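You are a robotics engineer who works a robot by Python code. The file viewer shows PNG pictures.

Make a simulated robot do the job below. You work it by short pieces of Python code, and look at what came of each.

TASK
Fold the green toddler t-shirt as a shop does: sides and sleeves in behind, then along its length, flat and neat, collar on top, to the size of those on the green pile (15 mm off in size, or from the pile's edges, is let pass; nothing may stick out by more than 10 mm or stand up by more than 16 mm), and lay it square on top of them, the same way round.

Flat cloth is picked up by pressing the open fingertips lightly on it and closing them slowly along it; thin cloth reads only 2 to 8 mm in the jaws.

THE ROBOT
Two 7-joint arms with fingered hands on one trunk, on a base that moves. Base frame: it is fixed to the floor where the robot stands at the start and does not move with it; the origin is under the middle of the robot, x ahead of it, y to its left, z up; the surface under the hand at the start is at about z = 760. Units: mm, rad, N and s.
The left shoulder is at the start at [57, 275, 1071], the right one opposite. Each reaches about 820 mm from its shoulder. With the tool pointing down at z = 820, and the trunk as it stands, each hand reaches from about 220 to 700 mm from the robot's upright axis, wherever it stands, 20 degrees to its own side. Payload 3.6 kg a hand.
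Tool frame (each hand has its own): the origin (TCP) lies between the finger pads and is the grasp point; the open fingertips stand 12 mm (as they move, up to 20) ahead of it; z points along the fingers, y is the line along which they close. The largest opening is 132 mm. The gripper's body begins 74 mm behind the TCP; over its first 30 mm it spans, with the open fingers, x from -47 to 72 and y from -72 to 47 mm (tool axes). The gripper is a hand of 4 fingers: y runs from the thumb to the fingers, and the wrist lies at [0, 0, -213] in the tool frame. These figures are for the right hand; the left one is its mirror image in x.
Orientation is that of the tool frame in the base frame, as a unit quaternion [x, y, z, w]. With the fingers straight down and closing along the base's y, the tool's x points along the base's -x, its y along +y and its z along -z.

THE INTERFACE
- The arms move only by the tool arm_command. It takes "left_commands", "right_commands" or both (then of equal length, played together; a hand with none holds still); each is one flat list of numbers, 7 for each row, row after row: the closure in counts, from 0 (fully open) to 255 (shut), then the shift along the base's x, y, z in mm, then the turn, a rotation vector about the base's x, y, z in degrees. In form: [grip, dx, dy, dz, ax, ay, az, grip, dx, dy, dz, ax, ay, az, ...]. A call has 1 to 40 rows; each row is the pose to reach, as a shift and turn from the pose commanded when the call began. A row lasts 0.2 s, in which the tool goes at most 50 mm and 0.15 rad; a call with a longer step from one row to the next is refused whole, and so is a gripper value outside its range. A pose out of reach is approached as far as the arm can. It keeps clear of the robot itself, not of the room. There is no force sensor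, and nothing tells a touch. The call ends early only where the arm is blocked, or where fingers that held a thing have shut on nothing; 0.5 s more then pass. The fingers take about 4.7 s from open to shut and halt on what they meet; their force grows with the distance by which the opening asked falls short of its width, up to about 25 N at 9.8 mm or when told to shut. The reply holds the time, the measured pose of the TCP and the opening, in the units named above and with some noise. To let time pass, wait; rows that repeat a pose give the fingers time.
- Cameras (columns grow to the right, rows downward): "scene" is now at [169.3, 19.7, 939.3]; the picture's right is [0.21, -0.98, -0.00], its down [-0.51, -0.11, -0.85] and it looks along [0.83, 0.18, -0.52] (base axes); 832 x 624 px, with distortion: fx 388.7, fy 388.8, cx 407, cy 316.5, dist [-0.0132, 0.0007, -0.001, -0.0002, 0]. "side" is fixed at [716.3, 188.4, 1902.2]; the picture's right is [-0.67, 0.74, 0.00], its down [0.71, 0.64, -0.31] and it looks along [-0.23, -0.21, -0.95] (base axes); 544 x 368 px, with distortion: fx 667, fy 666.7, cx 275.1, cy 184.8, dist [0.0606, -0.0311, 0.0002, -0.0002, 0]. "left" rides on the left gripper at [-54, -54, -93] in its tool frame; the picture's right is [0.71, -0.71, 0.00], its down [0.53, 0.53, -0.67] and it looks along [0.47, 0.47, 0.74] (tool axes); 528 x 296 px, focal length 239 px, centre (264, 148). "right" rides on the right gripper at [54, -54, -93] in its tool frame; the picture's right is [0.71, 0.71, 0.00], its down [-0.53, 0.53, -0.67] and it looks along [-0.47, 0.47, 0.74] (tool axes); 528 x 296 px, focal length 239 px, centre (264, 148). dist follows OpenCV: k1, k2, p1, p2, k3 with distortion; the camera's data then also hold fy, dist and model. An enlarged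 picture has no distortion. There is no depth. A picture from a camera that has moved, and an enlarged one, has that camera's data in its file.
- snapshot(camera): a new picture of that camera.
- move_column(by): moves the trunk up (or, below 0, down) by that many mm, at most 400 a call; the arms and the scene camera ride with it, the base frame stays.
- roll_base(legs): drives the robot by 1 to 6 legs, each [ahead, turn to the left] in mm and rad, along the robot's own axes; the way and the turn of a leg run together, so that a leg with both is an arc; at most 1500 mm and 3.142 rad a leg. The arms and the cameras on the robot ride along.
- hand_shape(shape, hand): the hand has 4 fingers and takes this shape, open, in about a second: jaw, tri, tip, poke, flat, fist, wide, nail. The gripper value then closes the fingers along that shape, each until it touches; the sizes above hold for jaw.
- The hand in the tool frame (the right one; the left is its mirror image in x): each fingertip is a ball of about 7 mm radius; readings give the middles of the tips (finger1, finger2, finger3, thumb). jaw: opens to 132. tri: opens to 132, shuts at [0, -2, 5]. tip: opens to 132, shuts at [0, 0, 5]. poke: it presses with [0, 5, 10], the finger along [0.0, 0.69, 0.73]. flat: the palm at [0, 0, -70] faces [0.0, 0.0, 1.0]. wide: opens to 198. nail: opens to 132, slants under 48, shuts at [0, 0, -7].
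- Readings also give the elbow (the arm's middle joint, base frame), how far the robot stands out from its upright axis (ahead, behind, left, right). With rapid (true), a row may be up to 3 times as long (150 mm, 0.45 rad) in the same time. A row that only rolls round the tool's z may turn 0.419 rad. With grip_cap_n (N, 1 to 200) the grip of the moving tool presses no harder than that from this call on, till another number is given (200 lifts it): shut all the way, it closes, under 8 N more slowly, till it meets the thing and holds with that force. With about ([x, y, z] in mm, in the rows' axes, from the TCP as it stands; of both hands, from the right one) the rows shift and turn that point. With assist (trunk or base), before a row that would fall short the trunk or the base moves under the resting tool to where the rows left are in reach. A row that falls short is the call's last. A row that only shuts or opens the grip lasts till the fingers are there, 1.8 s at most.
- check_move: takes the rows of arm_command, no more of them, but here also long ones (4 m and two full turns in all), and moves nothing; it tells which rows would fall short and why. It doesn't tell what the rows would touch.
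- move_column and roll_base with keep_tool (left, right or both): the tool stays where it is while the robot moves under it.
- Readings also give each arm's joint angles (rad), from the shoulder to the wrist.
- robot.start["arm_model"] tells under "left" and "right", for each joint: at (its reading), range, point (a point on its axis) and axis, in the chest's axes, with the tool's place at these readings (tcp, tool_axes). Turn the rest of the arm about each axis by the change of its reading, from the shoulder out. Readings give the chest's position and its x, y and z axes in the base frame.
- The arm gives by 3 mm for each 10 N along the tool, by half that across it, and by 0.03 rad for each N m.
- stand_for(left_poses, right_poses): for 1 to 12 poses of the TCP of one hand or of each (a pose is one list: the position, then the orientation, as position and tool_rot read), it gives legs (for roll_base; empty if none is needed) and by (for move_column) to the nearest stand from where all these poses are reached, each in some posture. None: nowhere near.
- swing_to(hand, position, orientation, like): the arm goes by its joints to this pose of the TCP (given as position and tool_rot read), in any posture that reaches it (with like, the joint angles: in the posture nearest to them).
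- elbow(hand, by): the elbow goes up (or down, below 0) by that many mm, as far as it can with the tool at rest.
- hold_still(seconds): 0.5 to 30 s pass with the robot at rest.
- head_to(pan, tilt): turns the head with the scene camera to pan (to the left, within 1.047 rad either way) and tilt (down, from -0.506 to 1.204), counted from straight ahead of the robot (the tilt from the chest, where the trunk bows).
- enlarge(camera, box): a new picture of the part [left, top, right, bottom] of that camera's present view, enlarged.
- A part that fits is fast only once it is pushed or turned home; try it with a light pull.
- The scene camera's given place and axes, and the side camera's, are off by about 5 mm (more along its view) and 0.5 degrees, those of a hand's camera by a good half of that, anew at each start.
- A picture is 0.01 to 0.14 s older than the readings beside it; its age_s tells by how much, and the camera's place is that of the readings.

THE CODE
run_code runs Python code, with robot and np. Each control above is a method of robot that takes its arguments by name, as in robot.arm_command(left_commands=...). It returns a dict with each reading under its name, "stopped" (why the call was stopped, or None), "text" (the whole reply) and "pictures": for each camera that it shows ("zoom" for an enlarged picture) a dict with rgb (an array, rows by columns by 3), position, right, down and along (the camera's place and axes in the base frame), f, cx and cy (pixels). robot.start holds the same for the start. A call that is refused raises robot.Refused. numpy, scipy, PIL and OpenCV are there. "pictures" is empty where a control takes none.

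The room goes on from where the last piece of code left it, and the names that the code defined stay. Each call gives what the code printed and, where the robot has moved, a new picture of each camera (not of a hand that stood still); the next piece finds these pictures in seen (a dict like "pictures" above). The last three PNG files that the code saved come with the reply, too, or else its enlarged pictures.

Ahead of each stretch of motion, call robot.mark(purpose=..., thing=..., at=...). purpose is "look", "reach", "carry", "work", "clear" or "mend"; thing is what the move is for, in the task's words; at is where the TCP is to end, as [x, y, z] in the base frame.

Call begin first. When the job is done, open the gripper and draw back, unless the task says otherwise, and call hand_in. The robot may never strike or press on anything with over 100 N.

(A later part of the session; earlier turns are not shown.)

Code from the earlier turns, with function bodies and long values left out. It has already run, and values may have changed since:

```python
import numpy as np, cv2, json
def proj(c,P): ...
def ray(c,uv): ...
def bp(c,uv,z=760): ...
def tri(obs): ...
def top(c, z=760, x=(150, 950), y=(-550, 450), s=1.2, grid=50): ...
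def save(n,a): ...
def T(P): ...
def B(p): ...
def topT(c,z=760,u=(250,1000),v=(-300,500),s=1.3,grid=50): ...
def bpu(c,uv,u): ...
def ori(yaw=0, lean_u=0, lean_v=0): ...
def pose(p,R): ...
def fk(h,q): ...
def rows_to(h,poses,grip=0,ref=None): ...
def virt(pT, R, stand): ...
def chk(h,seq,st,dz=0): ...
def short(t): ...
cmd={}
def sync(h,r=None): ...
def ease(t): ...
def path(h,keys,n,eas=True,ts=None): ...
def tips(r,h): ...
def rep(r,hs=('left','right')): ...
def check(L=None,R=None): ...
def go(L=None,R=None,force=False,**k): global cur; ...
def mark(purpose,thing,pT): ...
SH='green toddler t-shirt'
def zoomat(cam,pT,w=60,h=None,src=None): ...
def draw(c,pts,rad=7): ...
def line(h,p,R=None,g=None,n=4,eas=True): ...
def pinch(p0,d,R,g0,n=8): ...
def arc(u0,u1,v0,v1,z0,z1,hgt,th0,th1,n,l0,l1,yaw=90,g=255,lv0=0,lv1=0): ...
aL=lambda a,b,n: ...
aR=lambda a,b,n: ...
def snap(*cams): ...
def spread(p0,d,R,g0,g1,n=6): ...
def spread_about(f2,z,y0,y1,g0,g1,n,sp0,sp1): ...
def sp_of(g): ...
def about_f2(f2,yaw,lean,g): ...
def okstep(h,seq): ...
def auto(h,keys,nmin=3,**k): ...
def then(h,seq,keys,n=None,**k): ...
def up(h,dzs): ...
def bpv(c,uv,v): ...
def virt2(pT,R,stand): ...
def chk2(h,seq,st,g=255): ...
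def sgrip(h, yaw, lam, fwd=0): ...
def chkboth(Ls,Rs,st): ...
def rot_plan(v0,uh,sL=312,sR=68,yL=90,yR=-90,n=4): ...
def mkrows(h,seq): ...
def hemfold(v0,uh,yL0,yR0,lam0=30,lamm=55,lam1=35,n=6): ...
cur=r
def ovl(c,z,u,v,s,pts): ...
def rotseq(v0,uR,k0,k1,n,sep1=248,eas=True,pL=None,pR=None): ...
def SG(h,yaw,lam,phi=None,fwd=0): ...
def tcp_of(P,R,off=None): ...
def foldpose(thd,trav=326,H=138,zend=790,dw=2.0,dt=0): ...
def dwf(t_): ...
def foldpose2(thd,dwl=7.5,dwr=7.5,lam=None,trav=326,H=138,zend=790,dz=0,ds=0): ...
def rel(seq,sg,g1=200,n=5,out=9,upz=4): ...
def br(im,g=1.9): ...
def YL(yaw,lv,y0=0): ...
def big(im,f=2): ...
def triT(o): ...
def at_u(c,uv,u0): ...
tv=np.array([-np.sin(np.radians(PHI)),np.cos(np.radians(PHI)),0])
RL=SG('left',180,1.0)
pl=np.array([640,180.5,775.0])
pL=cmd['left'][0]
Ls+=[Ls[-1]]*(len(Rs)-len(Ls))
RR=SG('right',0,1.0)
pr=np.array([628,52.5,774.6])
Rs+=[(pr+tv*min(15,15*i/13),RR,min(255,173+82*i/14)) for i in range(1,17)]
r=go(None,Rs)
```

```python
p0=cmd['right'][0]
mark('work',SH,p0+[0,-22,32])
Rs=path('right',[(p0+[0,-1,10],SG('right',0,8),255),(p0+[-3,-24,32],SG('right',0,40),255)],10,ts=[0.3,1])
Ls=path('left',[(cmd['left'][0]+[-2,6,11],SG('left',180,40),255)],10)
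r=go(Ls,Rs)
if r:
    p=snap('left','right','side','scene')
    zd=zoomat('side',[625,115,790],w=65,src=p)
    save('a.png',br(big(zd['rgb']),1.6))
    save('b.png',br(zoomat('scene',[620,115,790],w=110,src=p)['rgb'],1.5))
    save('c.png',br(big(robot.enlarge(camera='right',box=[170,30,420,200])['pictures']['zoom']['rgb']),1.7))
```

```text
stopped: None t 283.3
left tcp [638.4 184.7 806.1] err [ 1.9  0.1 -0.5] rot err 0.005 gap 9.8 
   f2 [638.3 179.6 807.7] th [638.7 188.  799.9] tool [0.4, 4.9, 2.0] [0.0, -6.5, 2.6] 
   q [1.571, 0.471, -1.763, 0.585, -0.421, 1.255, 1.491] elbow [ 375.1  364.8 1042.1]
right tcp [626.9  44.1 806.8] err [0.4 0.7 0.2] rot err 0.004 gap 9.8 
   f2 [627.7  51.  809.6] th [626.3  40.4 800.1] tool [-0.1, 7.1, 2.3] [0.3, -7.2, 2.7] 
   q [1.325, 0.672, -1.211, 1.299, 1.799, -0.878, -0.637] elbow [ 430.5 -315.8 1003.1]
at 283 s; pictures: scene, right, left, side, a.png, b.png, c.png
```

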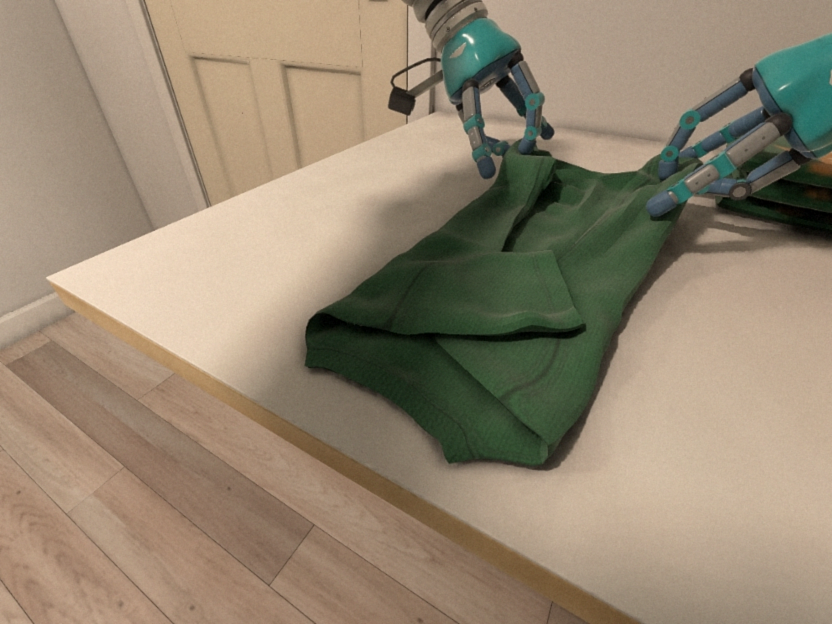

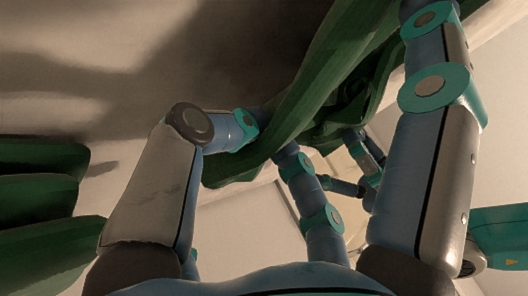

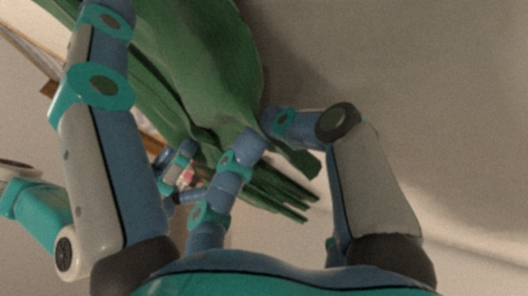

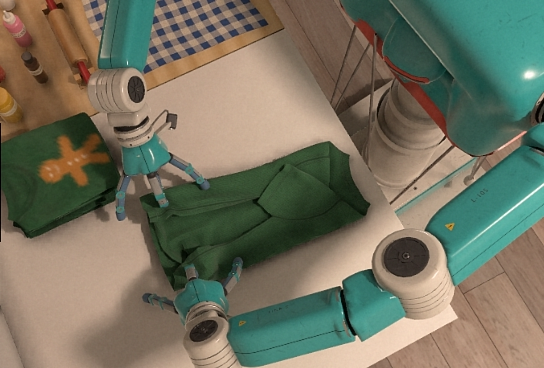

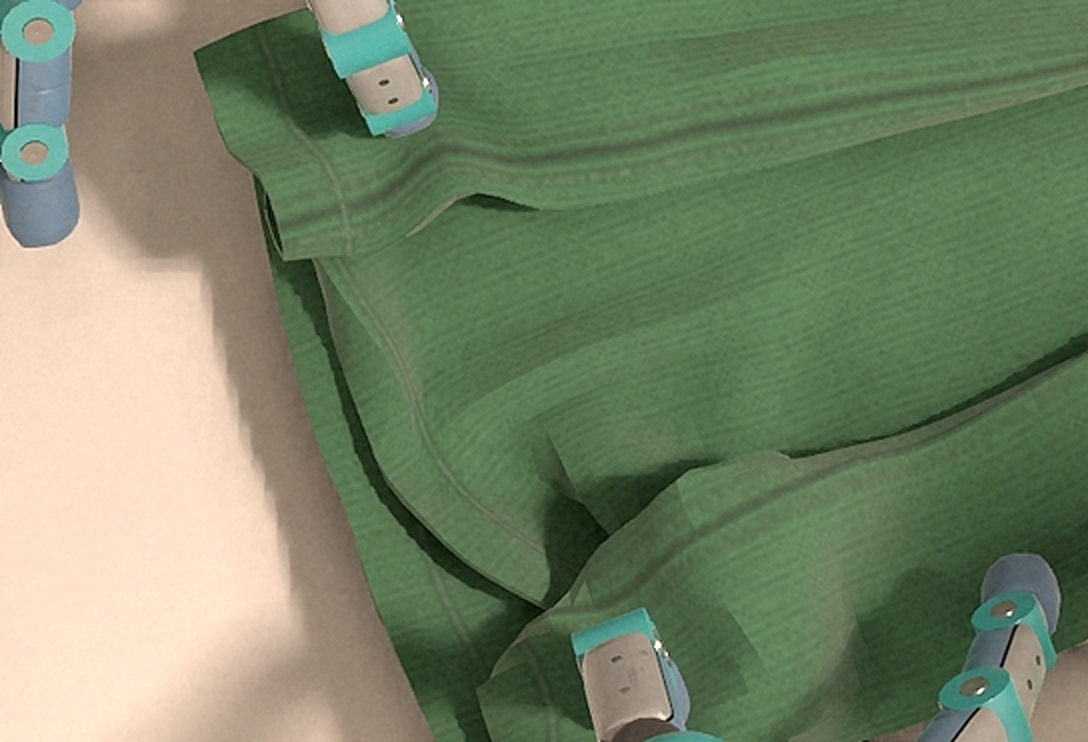

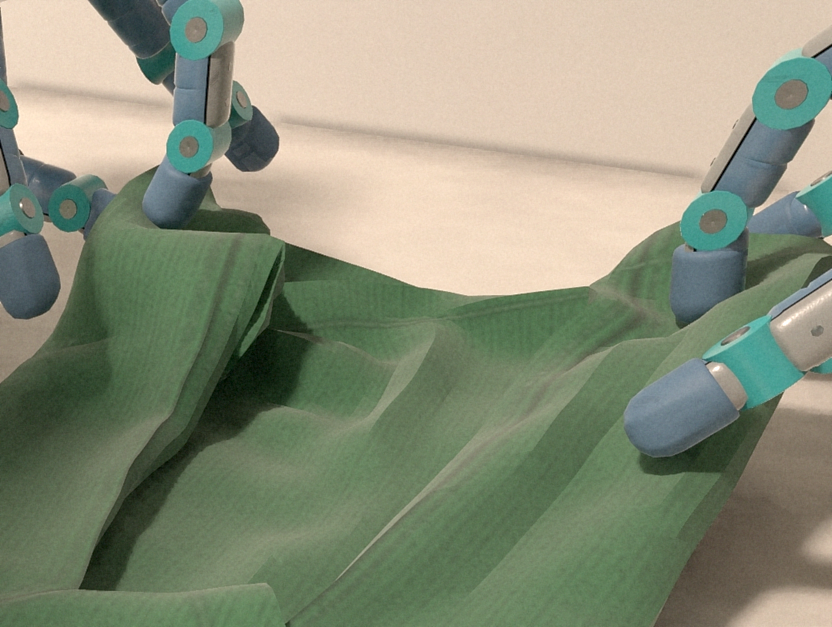

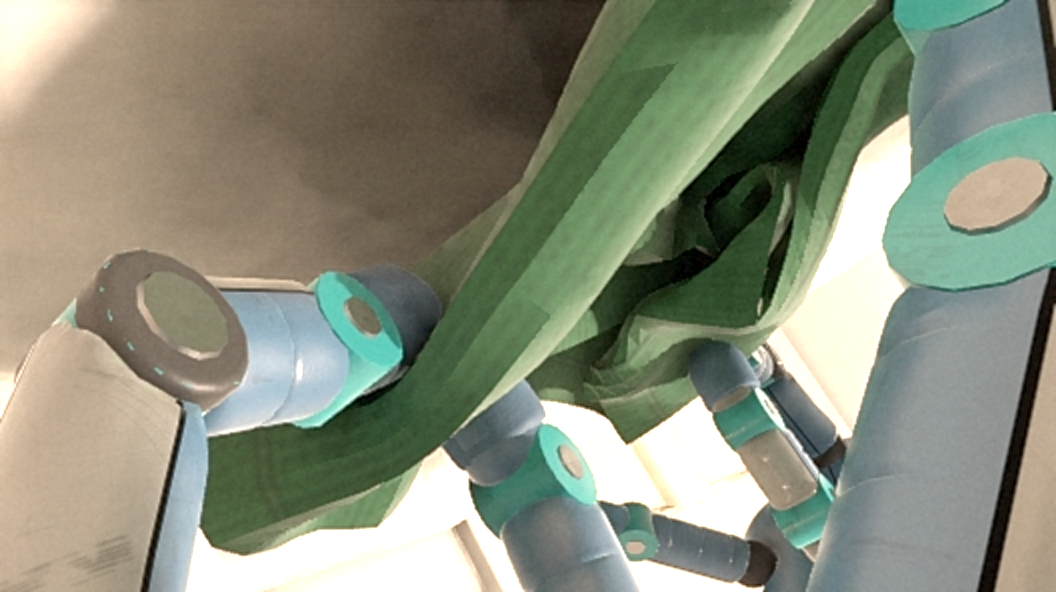

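```python
mark('mend',SH,[655,160,822])
Ls=path('left',[([640,183,782],SG('left',180,14),255)],6)
Ls+=spread(Ls[-1][0],[0,3,5],Ls[-1][1],255,215,3)
Ls=then('left',Ls,[([644,184,808],SG('left',180,9),210),([652,166,824],SG('left',180,8),210)],6)
Rs=path('right',[([628,46,792],SG('right',0,38),255)],6);Rs+=[Rs[-1]]*(len(Ls)-len(Rs))
print(okstep('left',Ls),okstep('right',Rs))
r=go(Ls,Rs)
if r:
    p=snap('left','right','side','scene')
    zl=robot.enlarge(camera='left',box=[130,30,380,220])['pictures']['zoom']
    save('a.png',br(big(zl['rgb']),1.7))
    zs=zoomat('scene',[640,160,780],w=55,src=p)
    save('b.png',br(zs['rgb'],1.6))
    zr=zoomat('right',[645,160,780],w=60,src=p)
    save('c.png',br(big(zr['rgb']),1.8))
```

```text
True True
stopped: None t 286.8
left tcp [652.6 165.8 823.7] err [ 0.6 -0.2 -0.3] rot err 0.007 gap 21.1 
   f2 [650.6 146.8 820.8] th [654.4 182.9 814.9] tool [0.0, 18.5, 5.6] [0.1, -18.2, 6.3] 
   q [1.777, 0.216, -2.026, 0.442, -0.679, 1.33, 1.784] elbow [ 380.   273.1 1078.1]
right tcp [628.2  46.6 791. ] err [ 0.2  0.6 -1. ] rot err 0.004 gap 9.8 
   f2 [629.   53.5 793.6] th [627.4  42.6 784.4] tool [-0.1, 7.1, 2.3] [0.3, -7.2, 2.7] 
   q [1.323, 0.637, -1.227, 1.257, 1.784, -0.887, -0.642] elbow [ 431.2 -305.9  998. ]
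at 288 s; pictures: scene, right, left, side, a.png, b.png, c.png
```

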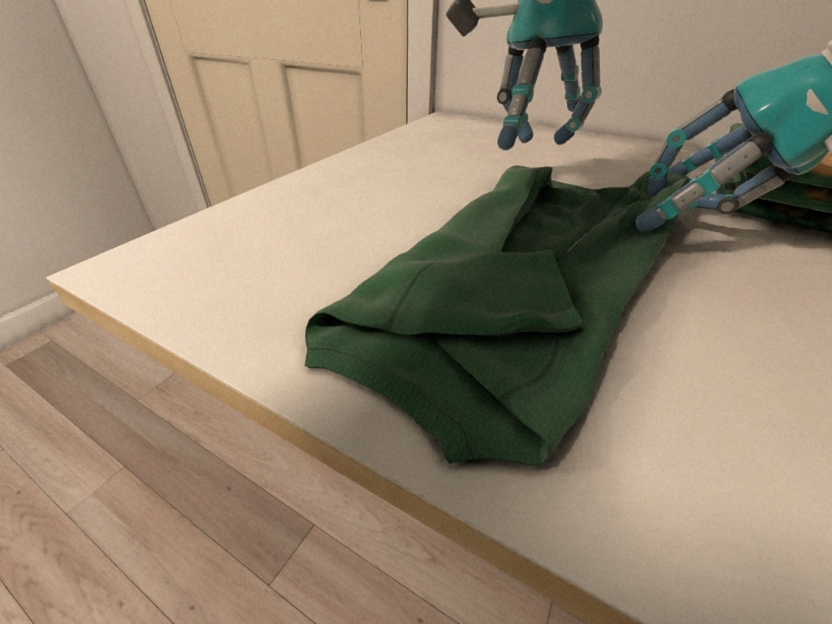

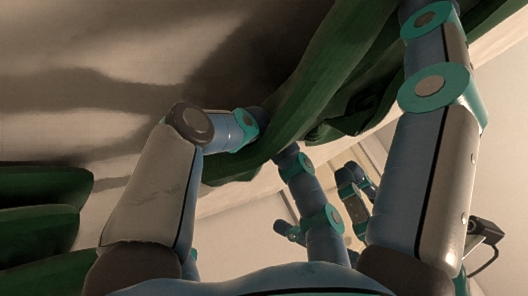

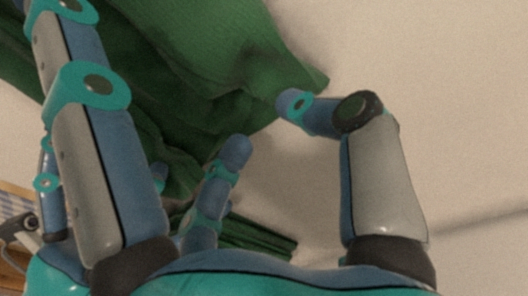

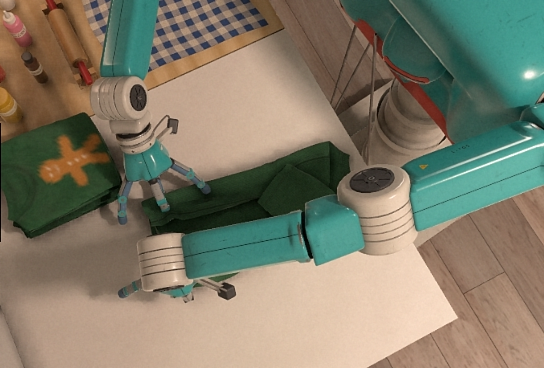

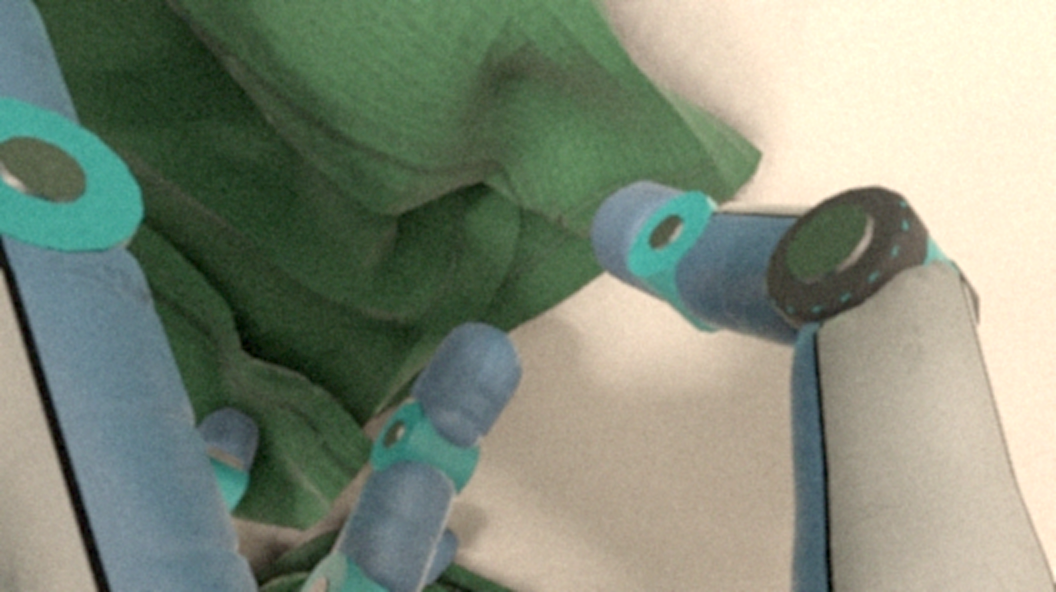

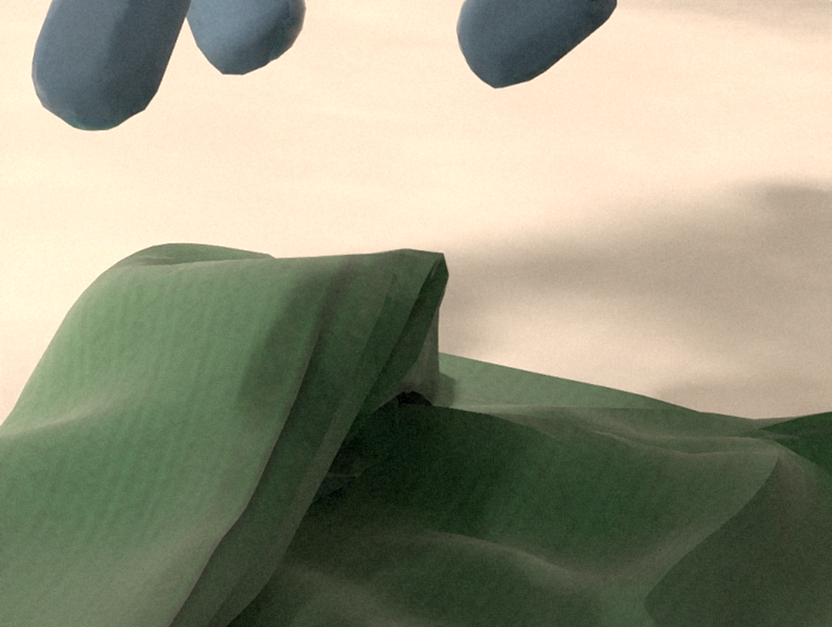

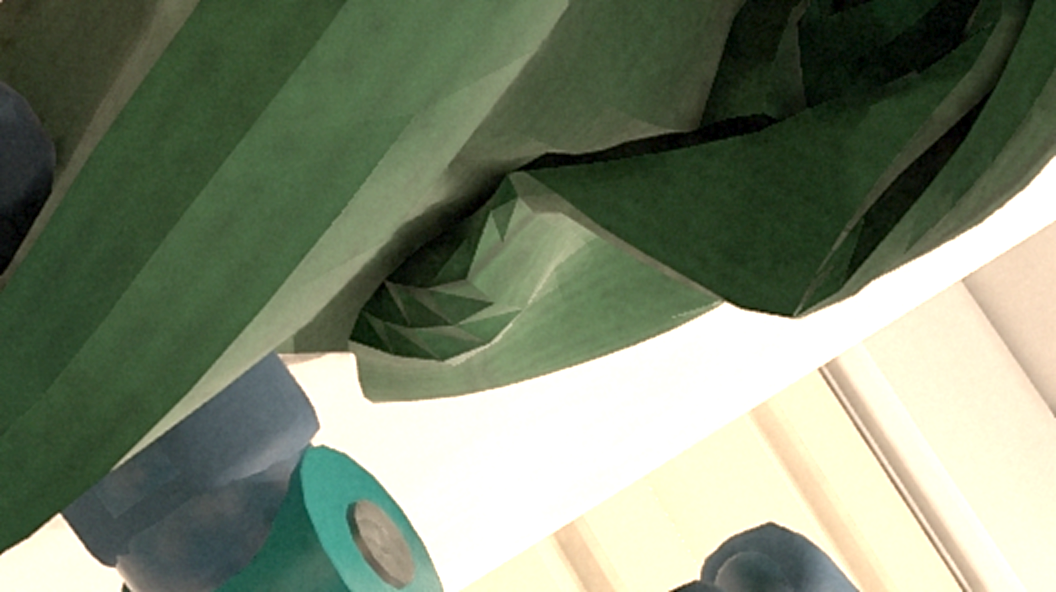

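```python
print('crest top',triT([(zr,(400,158)),(zs,(443,255))]),triT([(zr,(400,158)),(zl,(196,107))]))
print('crest hem end',triT([(zr,(185,200)),(zl,(296,119))]))
for nm,uv in (('crest hem',(185,200)),('wall bottom hem',(175,172)),('wall bottom near',(257,87)),('crest2',(362,151))):
    print(nm,[ (np.round(at_u(zr,uv,u_)),np.round(proj(zl,B(at_u(zr,uv,u_)))*2)) for u_ in (640,655,665,675)])
save('c.png',br(ovl(zl,780,(590,710),(110,230),7,tips(cur,'left')),1.7))
```

```text
crest top (array([620.9, 154.7, 796.4]), array([1.3, 1.3])) (array([621.9, 148.3, 799.4]), array([2.5, 2.5]))
crest hem end (array([664. , 155.4, 779.6]), array([0.6, 0.6]))
crest hem [(array([640., 106., 792.]), array([372., 342.])), (array([655., 136., 785.]), array([504., 283.])), (array([665., 157., 780.]), array([600., 240.])), (array([675., 177., 775.]), array([702., 195.]))]
wall bottom hem [(array([640., 108., 787.]), array([382., 321.])), (array([655., 139., 778.]), array([515., 258.])), (array([665., 159., 772.]), array([610., 213.])), (array([675., 180., 767.]), array([711., 165.]))]
wall bottom near [(array([640., 162., 767.]), array([532., 121.])), (array([655., 204., 755.]), array([731., -12.])), (array([665., 232., 746.]), array([ 883., -112.])), (array([675., 260., 738.]), array([1052., -225.]))]
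crest2 [(array([640., 199., 784.]), array([654.,  20.])), (array([655., 248., 775.]), array([ 983., -206.])), (array([665., 281., 769.]), array([1275., -407.])), (array([675., 313., 763.]), array([1656., -670.]))]
at 288 s; pictures: c.png
```

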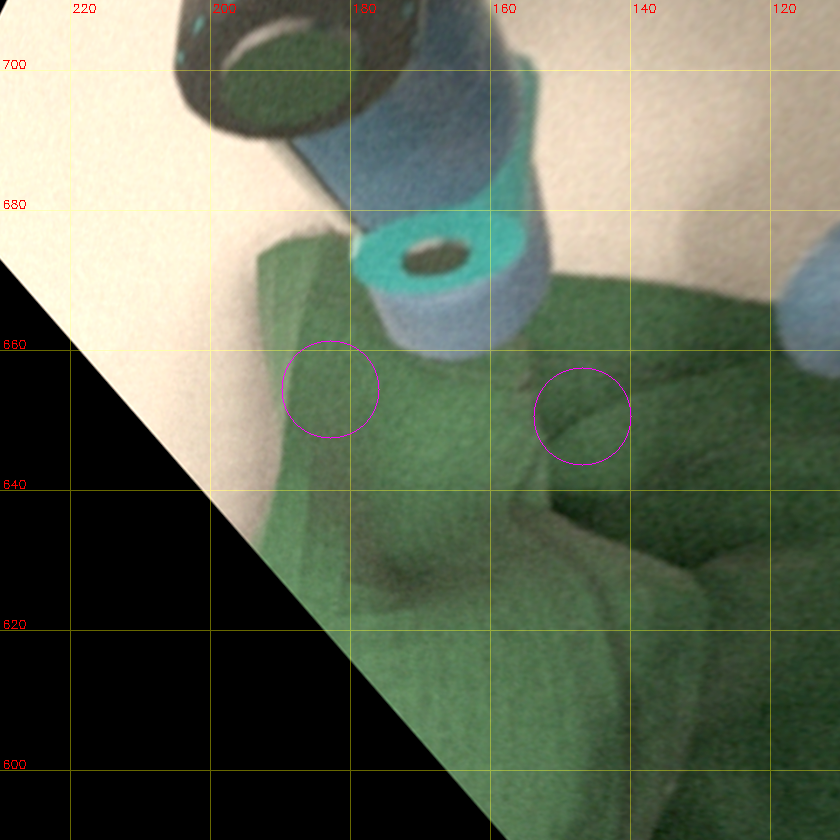

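```python
RL=SG('left',180,3)
pl=np.array([658,159.5,779.5])
mark('mend',SH,pl)
Ls=path('left',[(pl+[0,1,18],SG('left',180,5),210),(pl,RL,210)],7,ts=[0.55,1])+pinch(pl,[0,0,-2.5],RL,210,7)[1:]
r=go(Ls,None)
if r:
    save('a.png',br(big(robot.enlarge(camera='left',box=[150,30,400,200])['pictures']['zoom']['rgb']),1.6))
    p=snap('right')
    save('c.png',br(big(zoomat('right',[645,160,780],w=60,src=p)['rgb']),1.8))
```

```text
NOT MOVED: left hand would fall short: row 3, 4, 5, 6, 7, 8, 9, 10, 11, 12, 13, 14, 15, 16 (row 3: the arm is stretched; short by 6.0 mm and 0.017 rad; the last pose is in reach with the trunk moved by -50.0 mm; with assist the robot looks for a place from which the rows are in reach)
at 288 s; pictures: scene, side
```

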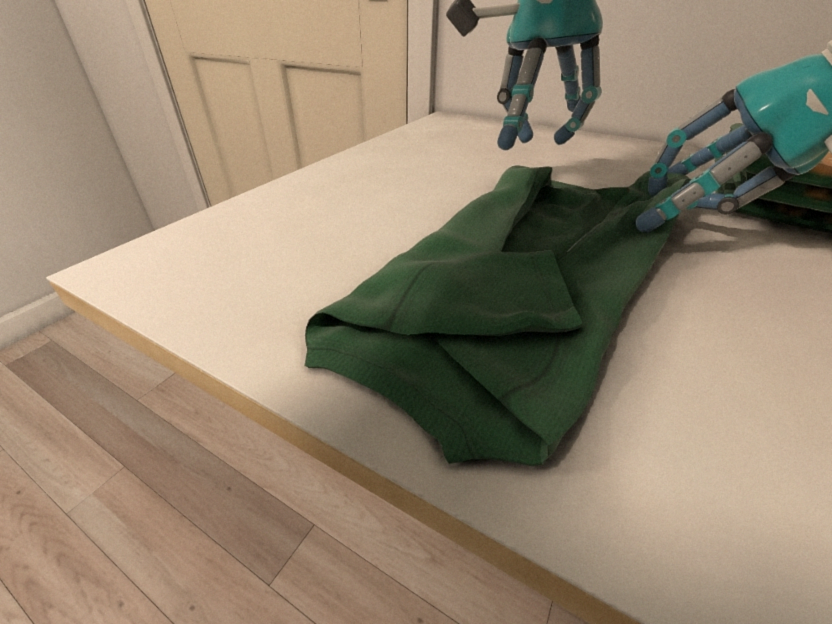

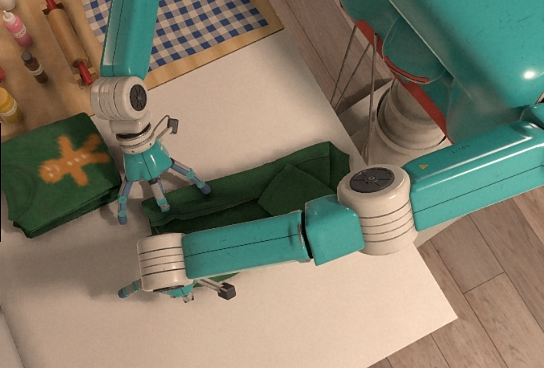

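```python
r=robot.move_column(by=-50,keep_tool='both');cur=r
print(r['text'])
rep(r)
```

```text
time: 291.8
left_position: [670.5, -69.9, 824.0]
left_tool_rot: [0.972, -0.226, -0.015, 0.067]
left_finger_gap: 21.1
left_shape: tip
left_fingertips: [[-93.0, 0.4, -6.5], [0.0, 18.5, 5.6], [96.8, -0.4, -9.3], [0.1, -18.2, 6.3]]
left_joint angles: [1.93, 0.321, -2.039, 0.62, -0.66, 1.323, 1.848]
left_elbow: [461.1, 140.0, 1075.9]
right_position: [606.4, -173.1, 791.9]
right_tool_rot: [0.215, 0.92, 0.319, 0.073]
right_finger_gap: 9.8
right_shape: tip
right_fingertips: [[76.3, 0.1, 4.2], [-0.1, 7.1, 2.3], [-75.4, 0.9, 3.8], [0.3, -7.2, 2.7]]
right_joint angles: [1.433, 0.712, -1.223, 1.351, 1.808, -0.925, -0.557]
right_elbow: [305.3, -449.0, 979.0]
trunk travel left (down, up): [-275.0, 401.0]
robot x, y, heading: [45.7, 6.6, -0.239]
stands out: [730.0, 260.0, 340.0, 450.0]
chest position: [71.8, 1.2, 999.8]
chest axes: [[0.965, -0.2356, -0.1149], [0.2372, 0.9715, 0.0], [0.1116, -0.0272, 0.9934]]
head pan, tilt: [0.419, 0.681]
stopped: None t 291.8
left tcp [653.4 165.9 824. ] err [ 1.4 -0.1 -0. ] rot err 0.003 gap 21.1 
   f2 [651.4 146.9 821. ] th [655.3 183.  815.3] tool [0.0, 18.5, 5.6] [0.1, -18.2, 6.3] 
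   q [1.93, 0.321, -2.039, 0.62, -0.66, 1.323, 1.848] elbow [ 384.4  290.6 1075.9]
right tcp [628.9  46.9 791.9] err [ 0.9  0.9 -0.1] rot err 0.005 gap 9.8 
   f2 [629.7  53.9 794.5] th [628.1  43.  785.3] tool [-0.1, 7.1, 2.3] [0.3, -7.2, 2.7] 
   q [1.433, 0.712, -1.223, 1.351, 1.808, -0.925, -0.557] elbow [ 441.6 -316.   979. ]
at 292 s; pictures: scene, side
```

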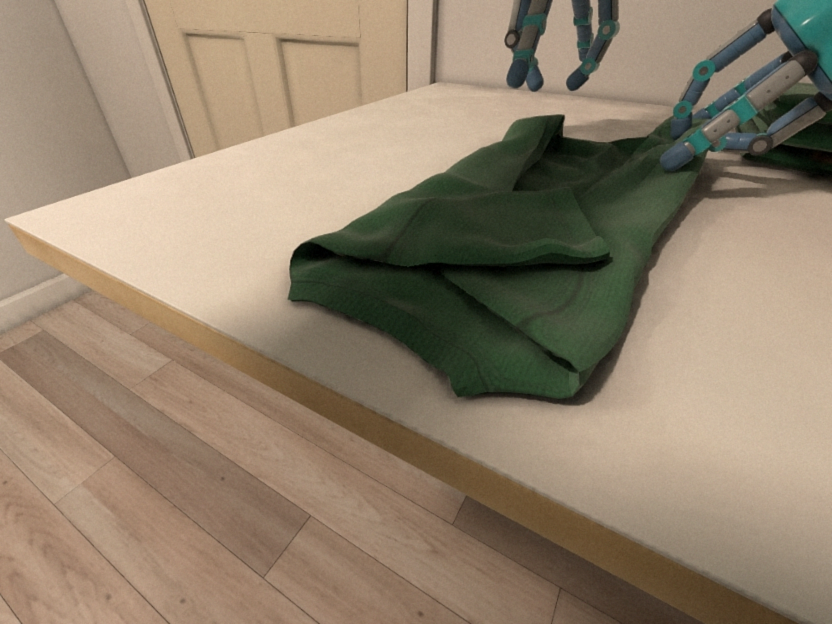

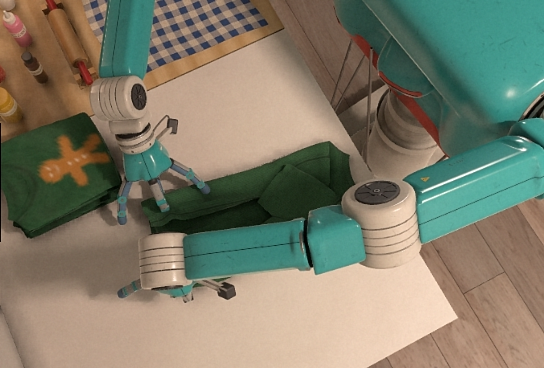

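```python
pl=np.array([657.5,159.5,779.0])
mark('mend',SH,pl)
Ls=path('left',[(pl+[0,1,18],SG('left',180,5),210),(pl,RL,210)],7,ts=[0.55,1])+pinch(pl,[0,0,-2.5],RL,210,7)[1:]
r=go(Ls,None)
if r:
    save('a.png',br(big(robot.enlarge(camera='left',box=[150,30,400,200])['pictures']['zoom']['rgb']),1.6))
    p=snap('right')
    save('c.png',br(big(zoomat('right',[645,160,780],w=60,src=p)['rgb']),1.8))
```

```text
stopped: None t 296.0
left tcp [659.2 159.5 776.1] err [ 1.7  0.  -0.4] rot err 0.007 gap 11.7 
   f2 [659.4 155.2 775.4] th [659.4 164.6 773.5] tool [0.7, 4.2, 1.0] [-0.3, -5.2, 2.3] 
   q [1.834, 0.176, -2.077, 0.426, -0.709, 1.344, 1.829] elbow [ 385.7  257.9 1031. ]
at 296 s; pictures: scene, left, side, a.png, c.png
```

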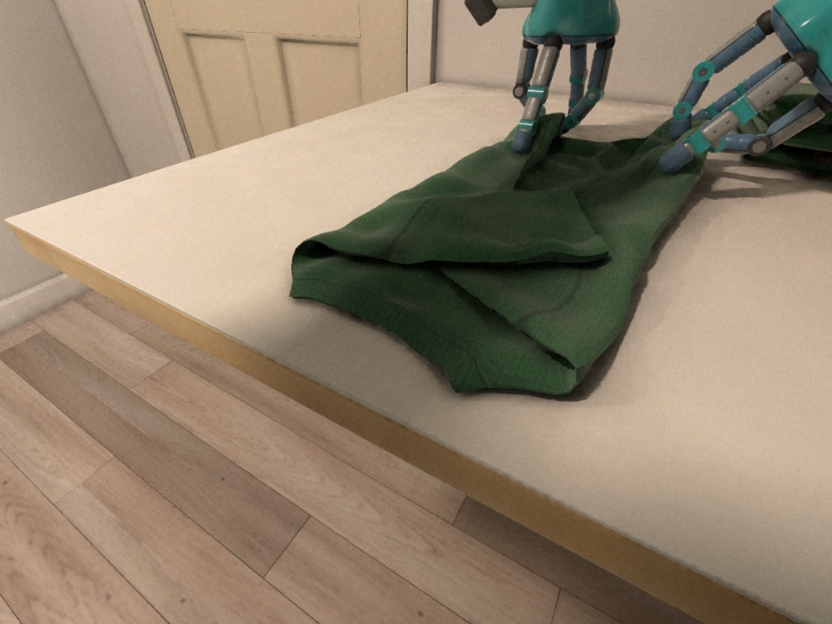

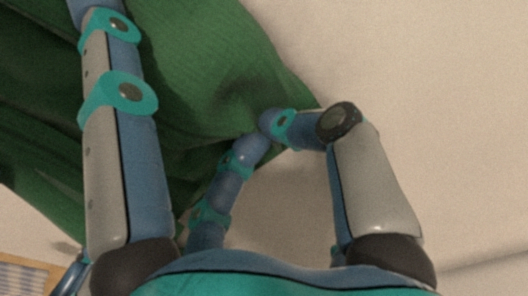

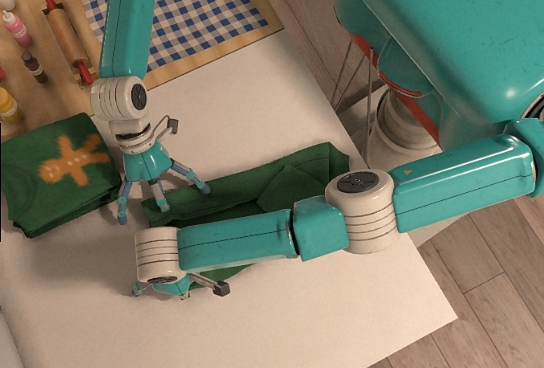

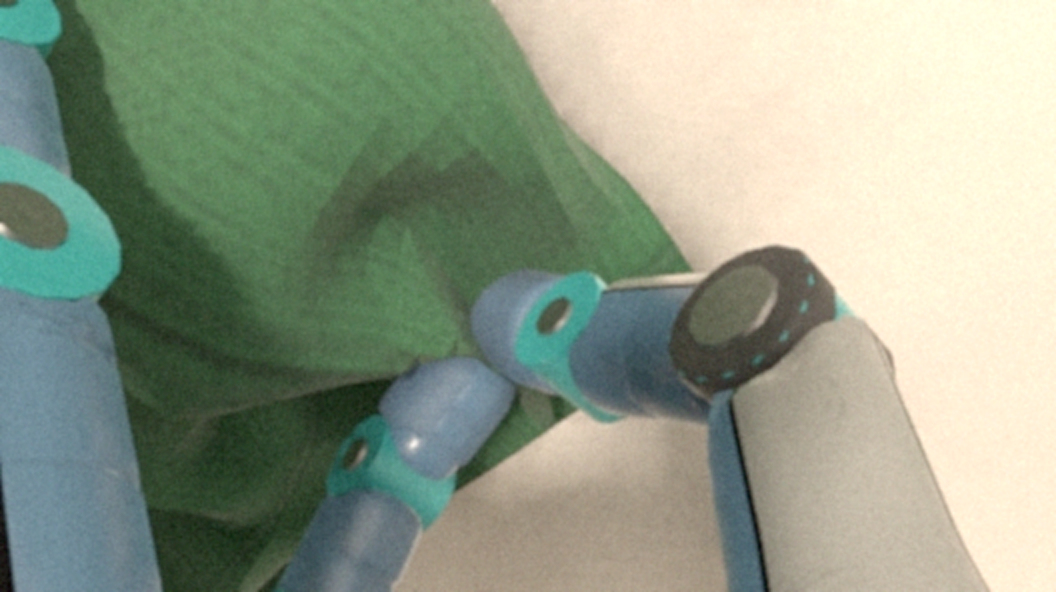

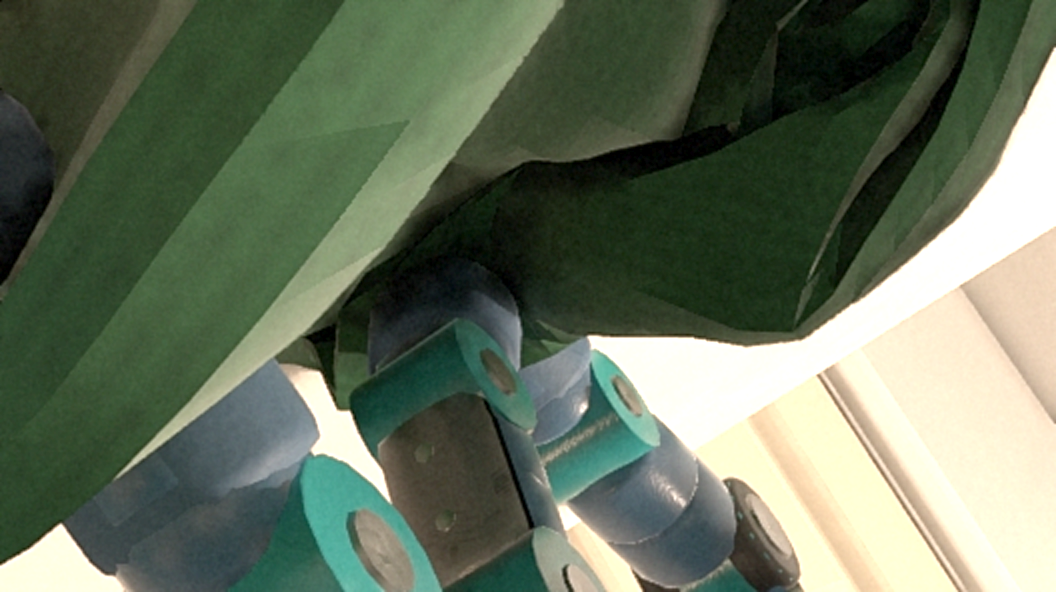

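```python
mark('mend',SH,[643,215,822])
Ls=path('left',[([657,166,798],SG('left',180,8),255),([643,215,822],SG('left',180,30),255)],10,ts=[0.35,1])
r=go(Ls,None)
if r:
    p=snap('left','right','side','scene')
    zd=zoomat('side',[610,140,790],w=85,src=p)
    save('a.png',br(topT(zd,778,u=(480,720),v=(10,270),s=3.4,grid=20),1.6))
    save('b.png',br(zoomat('scene',[620,140,790],w=110,src=p)['rgb'],1.5))
    save('c.png',br(big(zoomat('right',[640,190,795],w=70,src=p)['rgb']),1.8))
```

```text
stopped: None t 299.0
left tcp [644.3 215.1 821. ] err [ 1.3  0.1 -1. ] rot err 0.005 gap 11.3 
   f2 [644.6 210.9 822.3] th [644.4 218.5 816.4] tool [0.7, 4.2, 1.0] [-0.3, -5.2, 2.3] 
   q [1.782, 0.604, -1.848, 0.77, -0.513, 1.264, 1.637] elbow [ 375.9  385.4 1059. ]
at 299 s; pictures: scene, left, side, a.png, b.png, c.png
```

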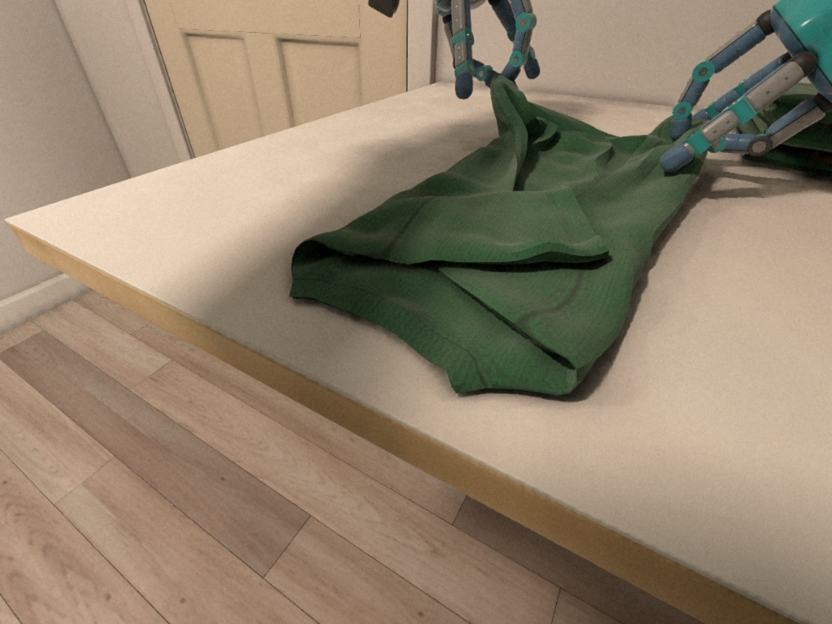

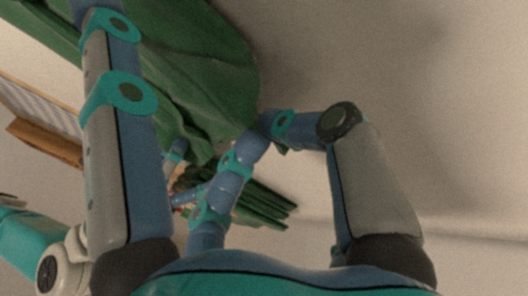

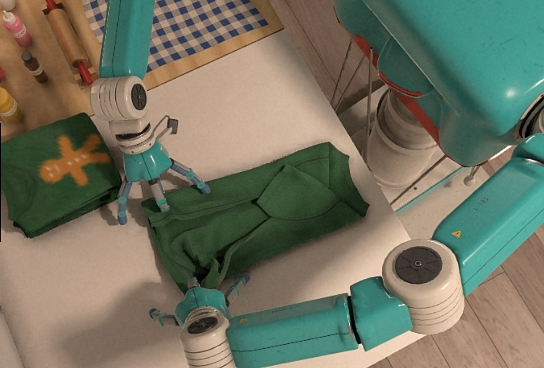

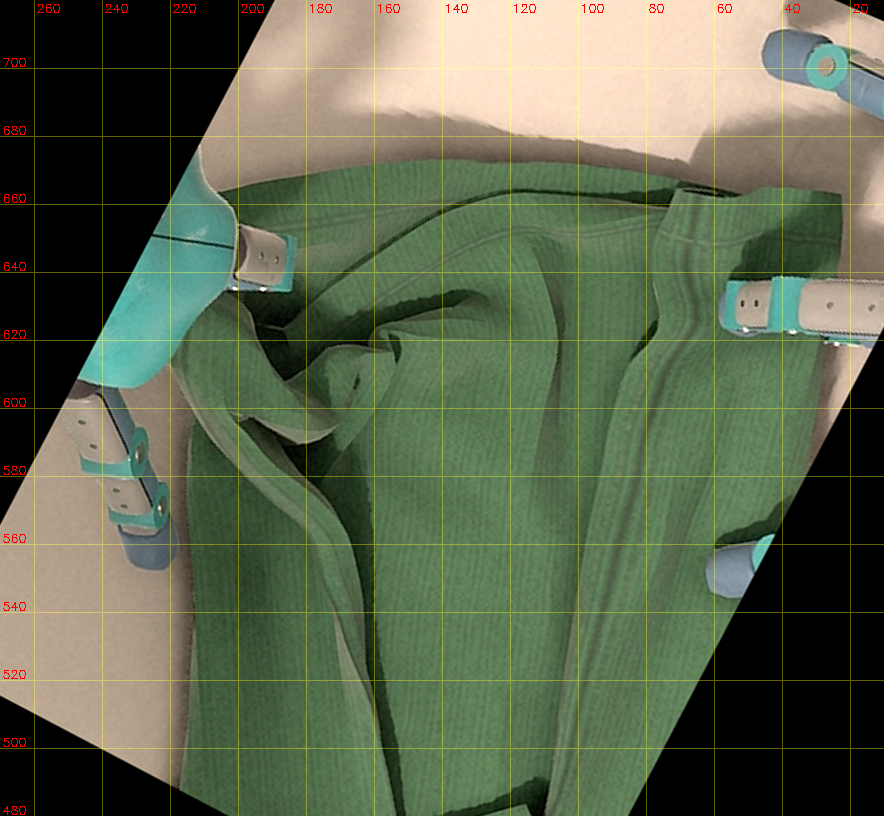

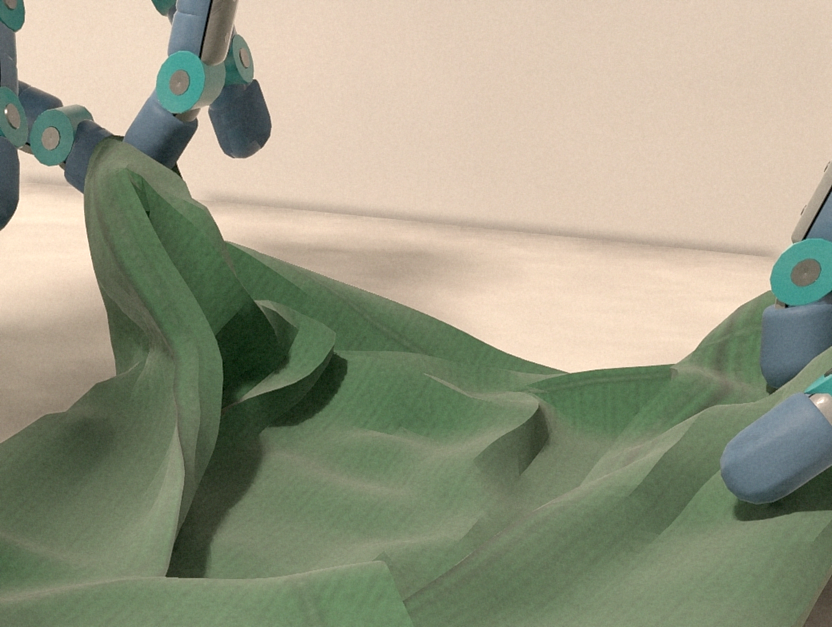

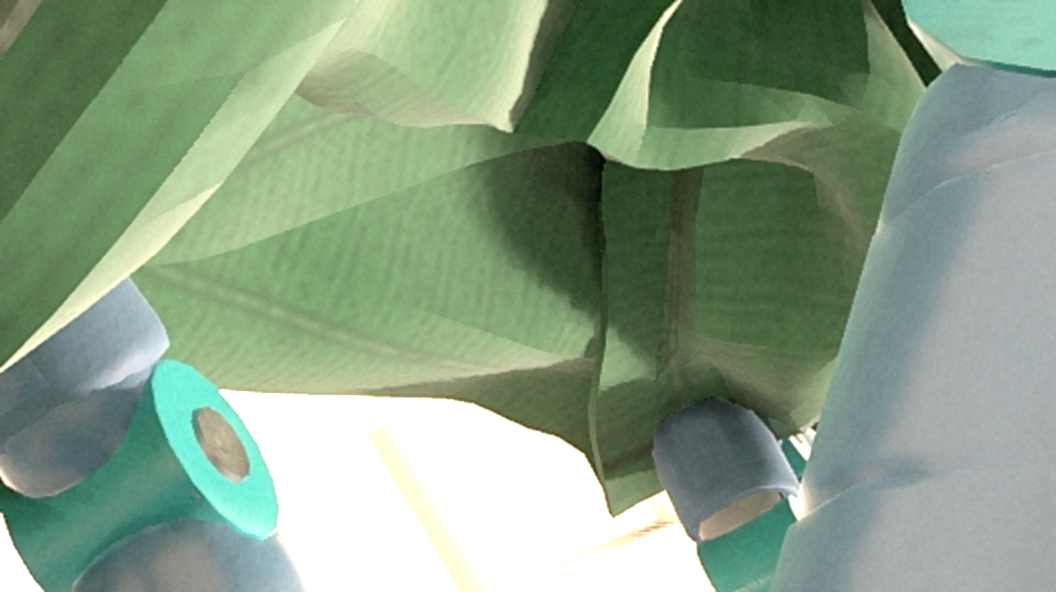

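```python
mark('mend',SH,[646,240,820])
Ls=path('left',[([646,240,820],SG('left',180,40),255)],6)
r=go(Ls,None)
if r:
    p=snap('left','right','side','scene')
    zd=zoomat('side',[610,150,790],w=90,src=p)
    save('a.png',br(topT(zd,778,u=(480,720),v=(10,270),s=3.4,grid=20),1.6))
    save('b.png',br(zoomat('scene',[620,145,790],w=120,src=p)['rgb'],1.5))
```

```text
stopped: None t 300.8
left tcp [646.9 239.9 819.4] err [ 0.9 -0.1 -0.6] rot err 0.005 gap 11.3 
   f2 [647.2 236.  821.3] th [646.9 242.5 814.3] tool [0.7, 4.2, 1.0] [-0.3, -5.2, 2.3] 
   q [1.677, 0.616, -1.754, 0.618, -0.421, 1.377, 1.494] elbow [ 375.5  398.2 1029. ]
at 301 s; pictures: scene, left, side, a.png, b.png
```

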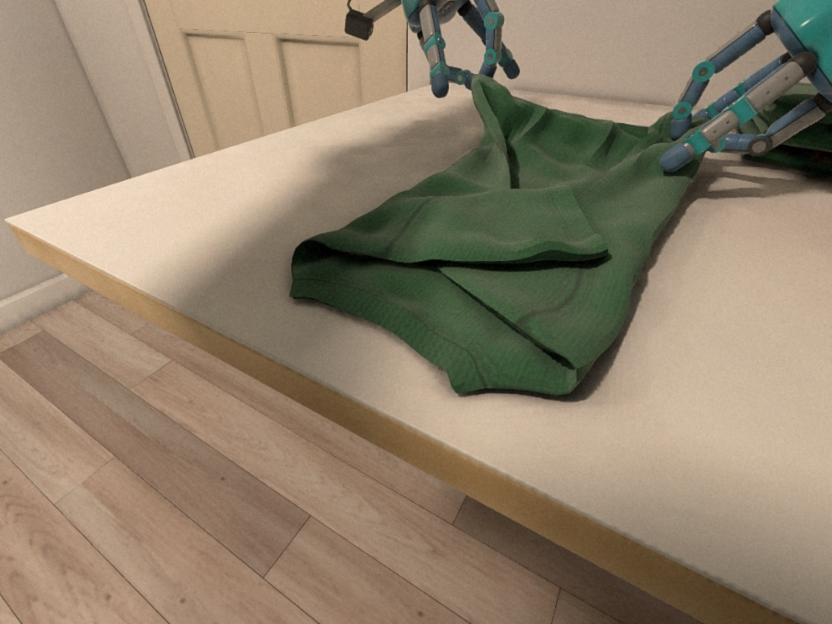

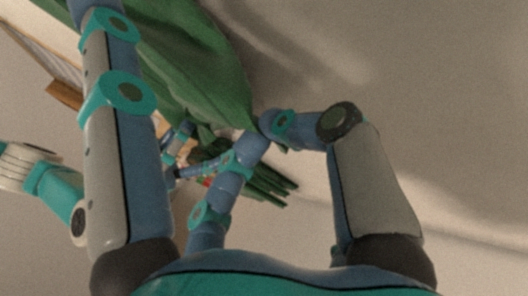

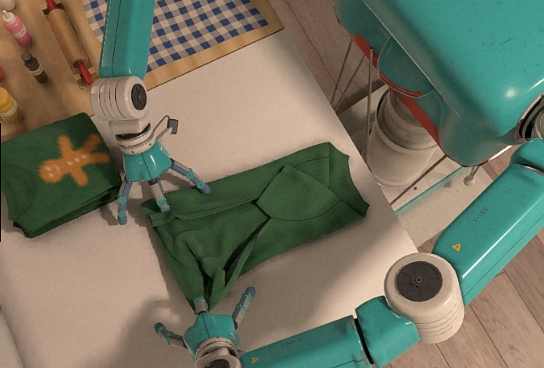

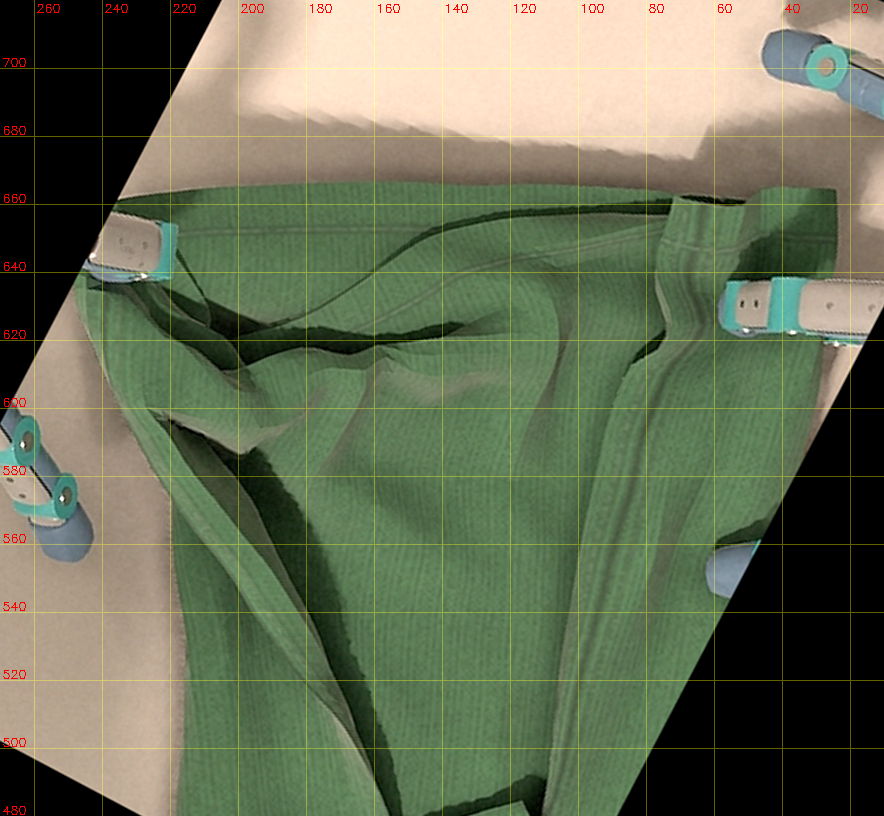

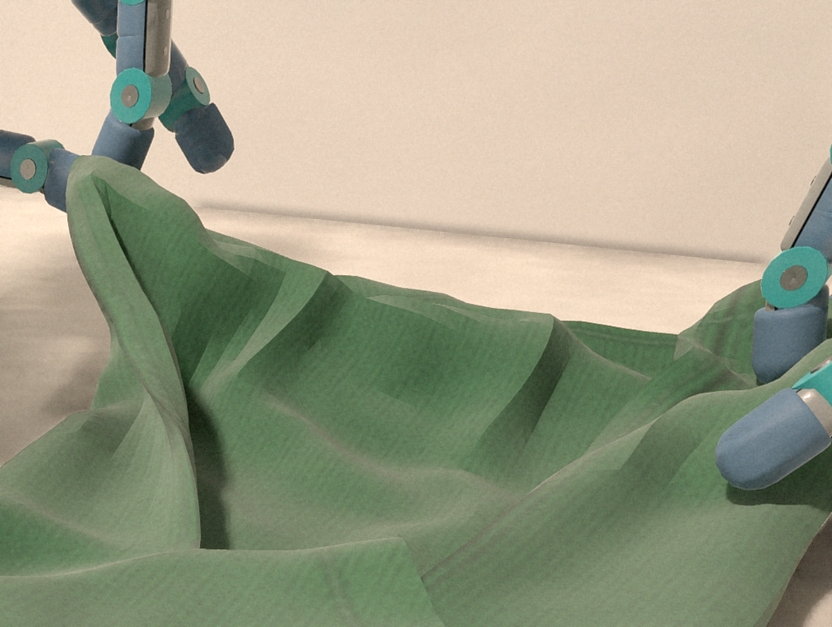

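```python
mark('mend',SH,[659,157,783])
Ls=path('left',[([655,200,820],SG('left',180,26),255),([659,168,803],SG('left',180,12),255),([659,156,783],SG('left',180,6),255)],14)
Ls+=spread(Ls[-1][0],[0,1,4],Ls[-1][1],255,218,3)
Ls=then('left',Ls,[([655,162,806],SG('left',180,5),205),([643,175,818],SG('left',180,4),178)],6)
print(okstep('left',Ls))
r=go(Ls,None)
if r:
    p=snap('left','right','side','scene')
    save('b.png',br(zoomat('scene',[620,135,785],w=110,src=p)['rgb'],1.5))
    save('c.png',br(ovl(p['left'],772,(560,720),(90,250),5,tips(r,'left')),1.6))
    save('a.png',br(big(zoomat('right',[635,165,780],w=70,src=p)['rgb']),1.8))
```

```text
True
stopped: None t 306.3
left tcp [644.4 174.4 817.7] err [ 1.4 -0.6 -0.3] rot err 0.007 gap 37.8 
   f2 [641.1 147.1 813.7] th [647.2 200.4 809.3] tool [-0.5, 27.1, 6.1] [0.2, -26.7, 6.4] 
   q [1.974, 0.354, -2.096, 0.749, -0.672, 1.269, 1.906] elbow [ 381.6  298.1 1088.9]
at 306 s; pictures: scene, left, side, b.png, c.png, a.png
```

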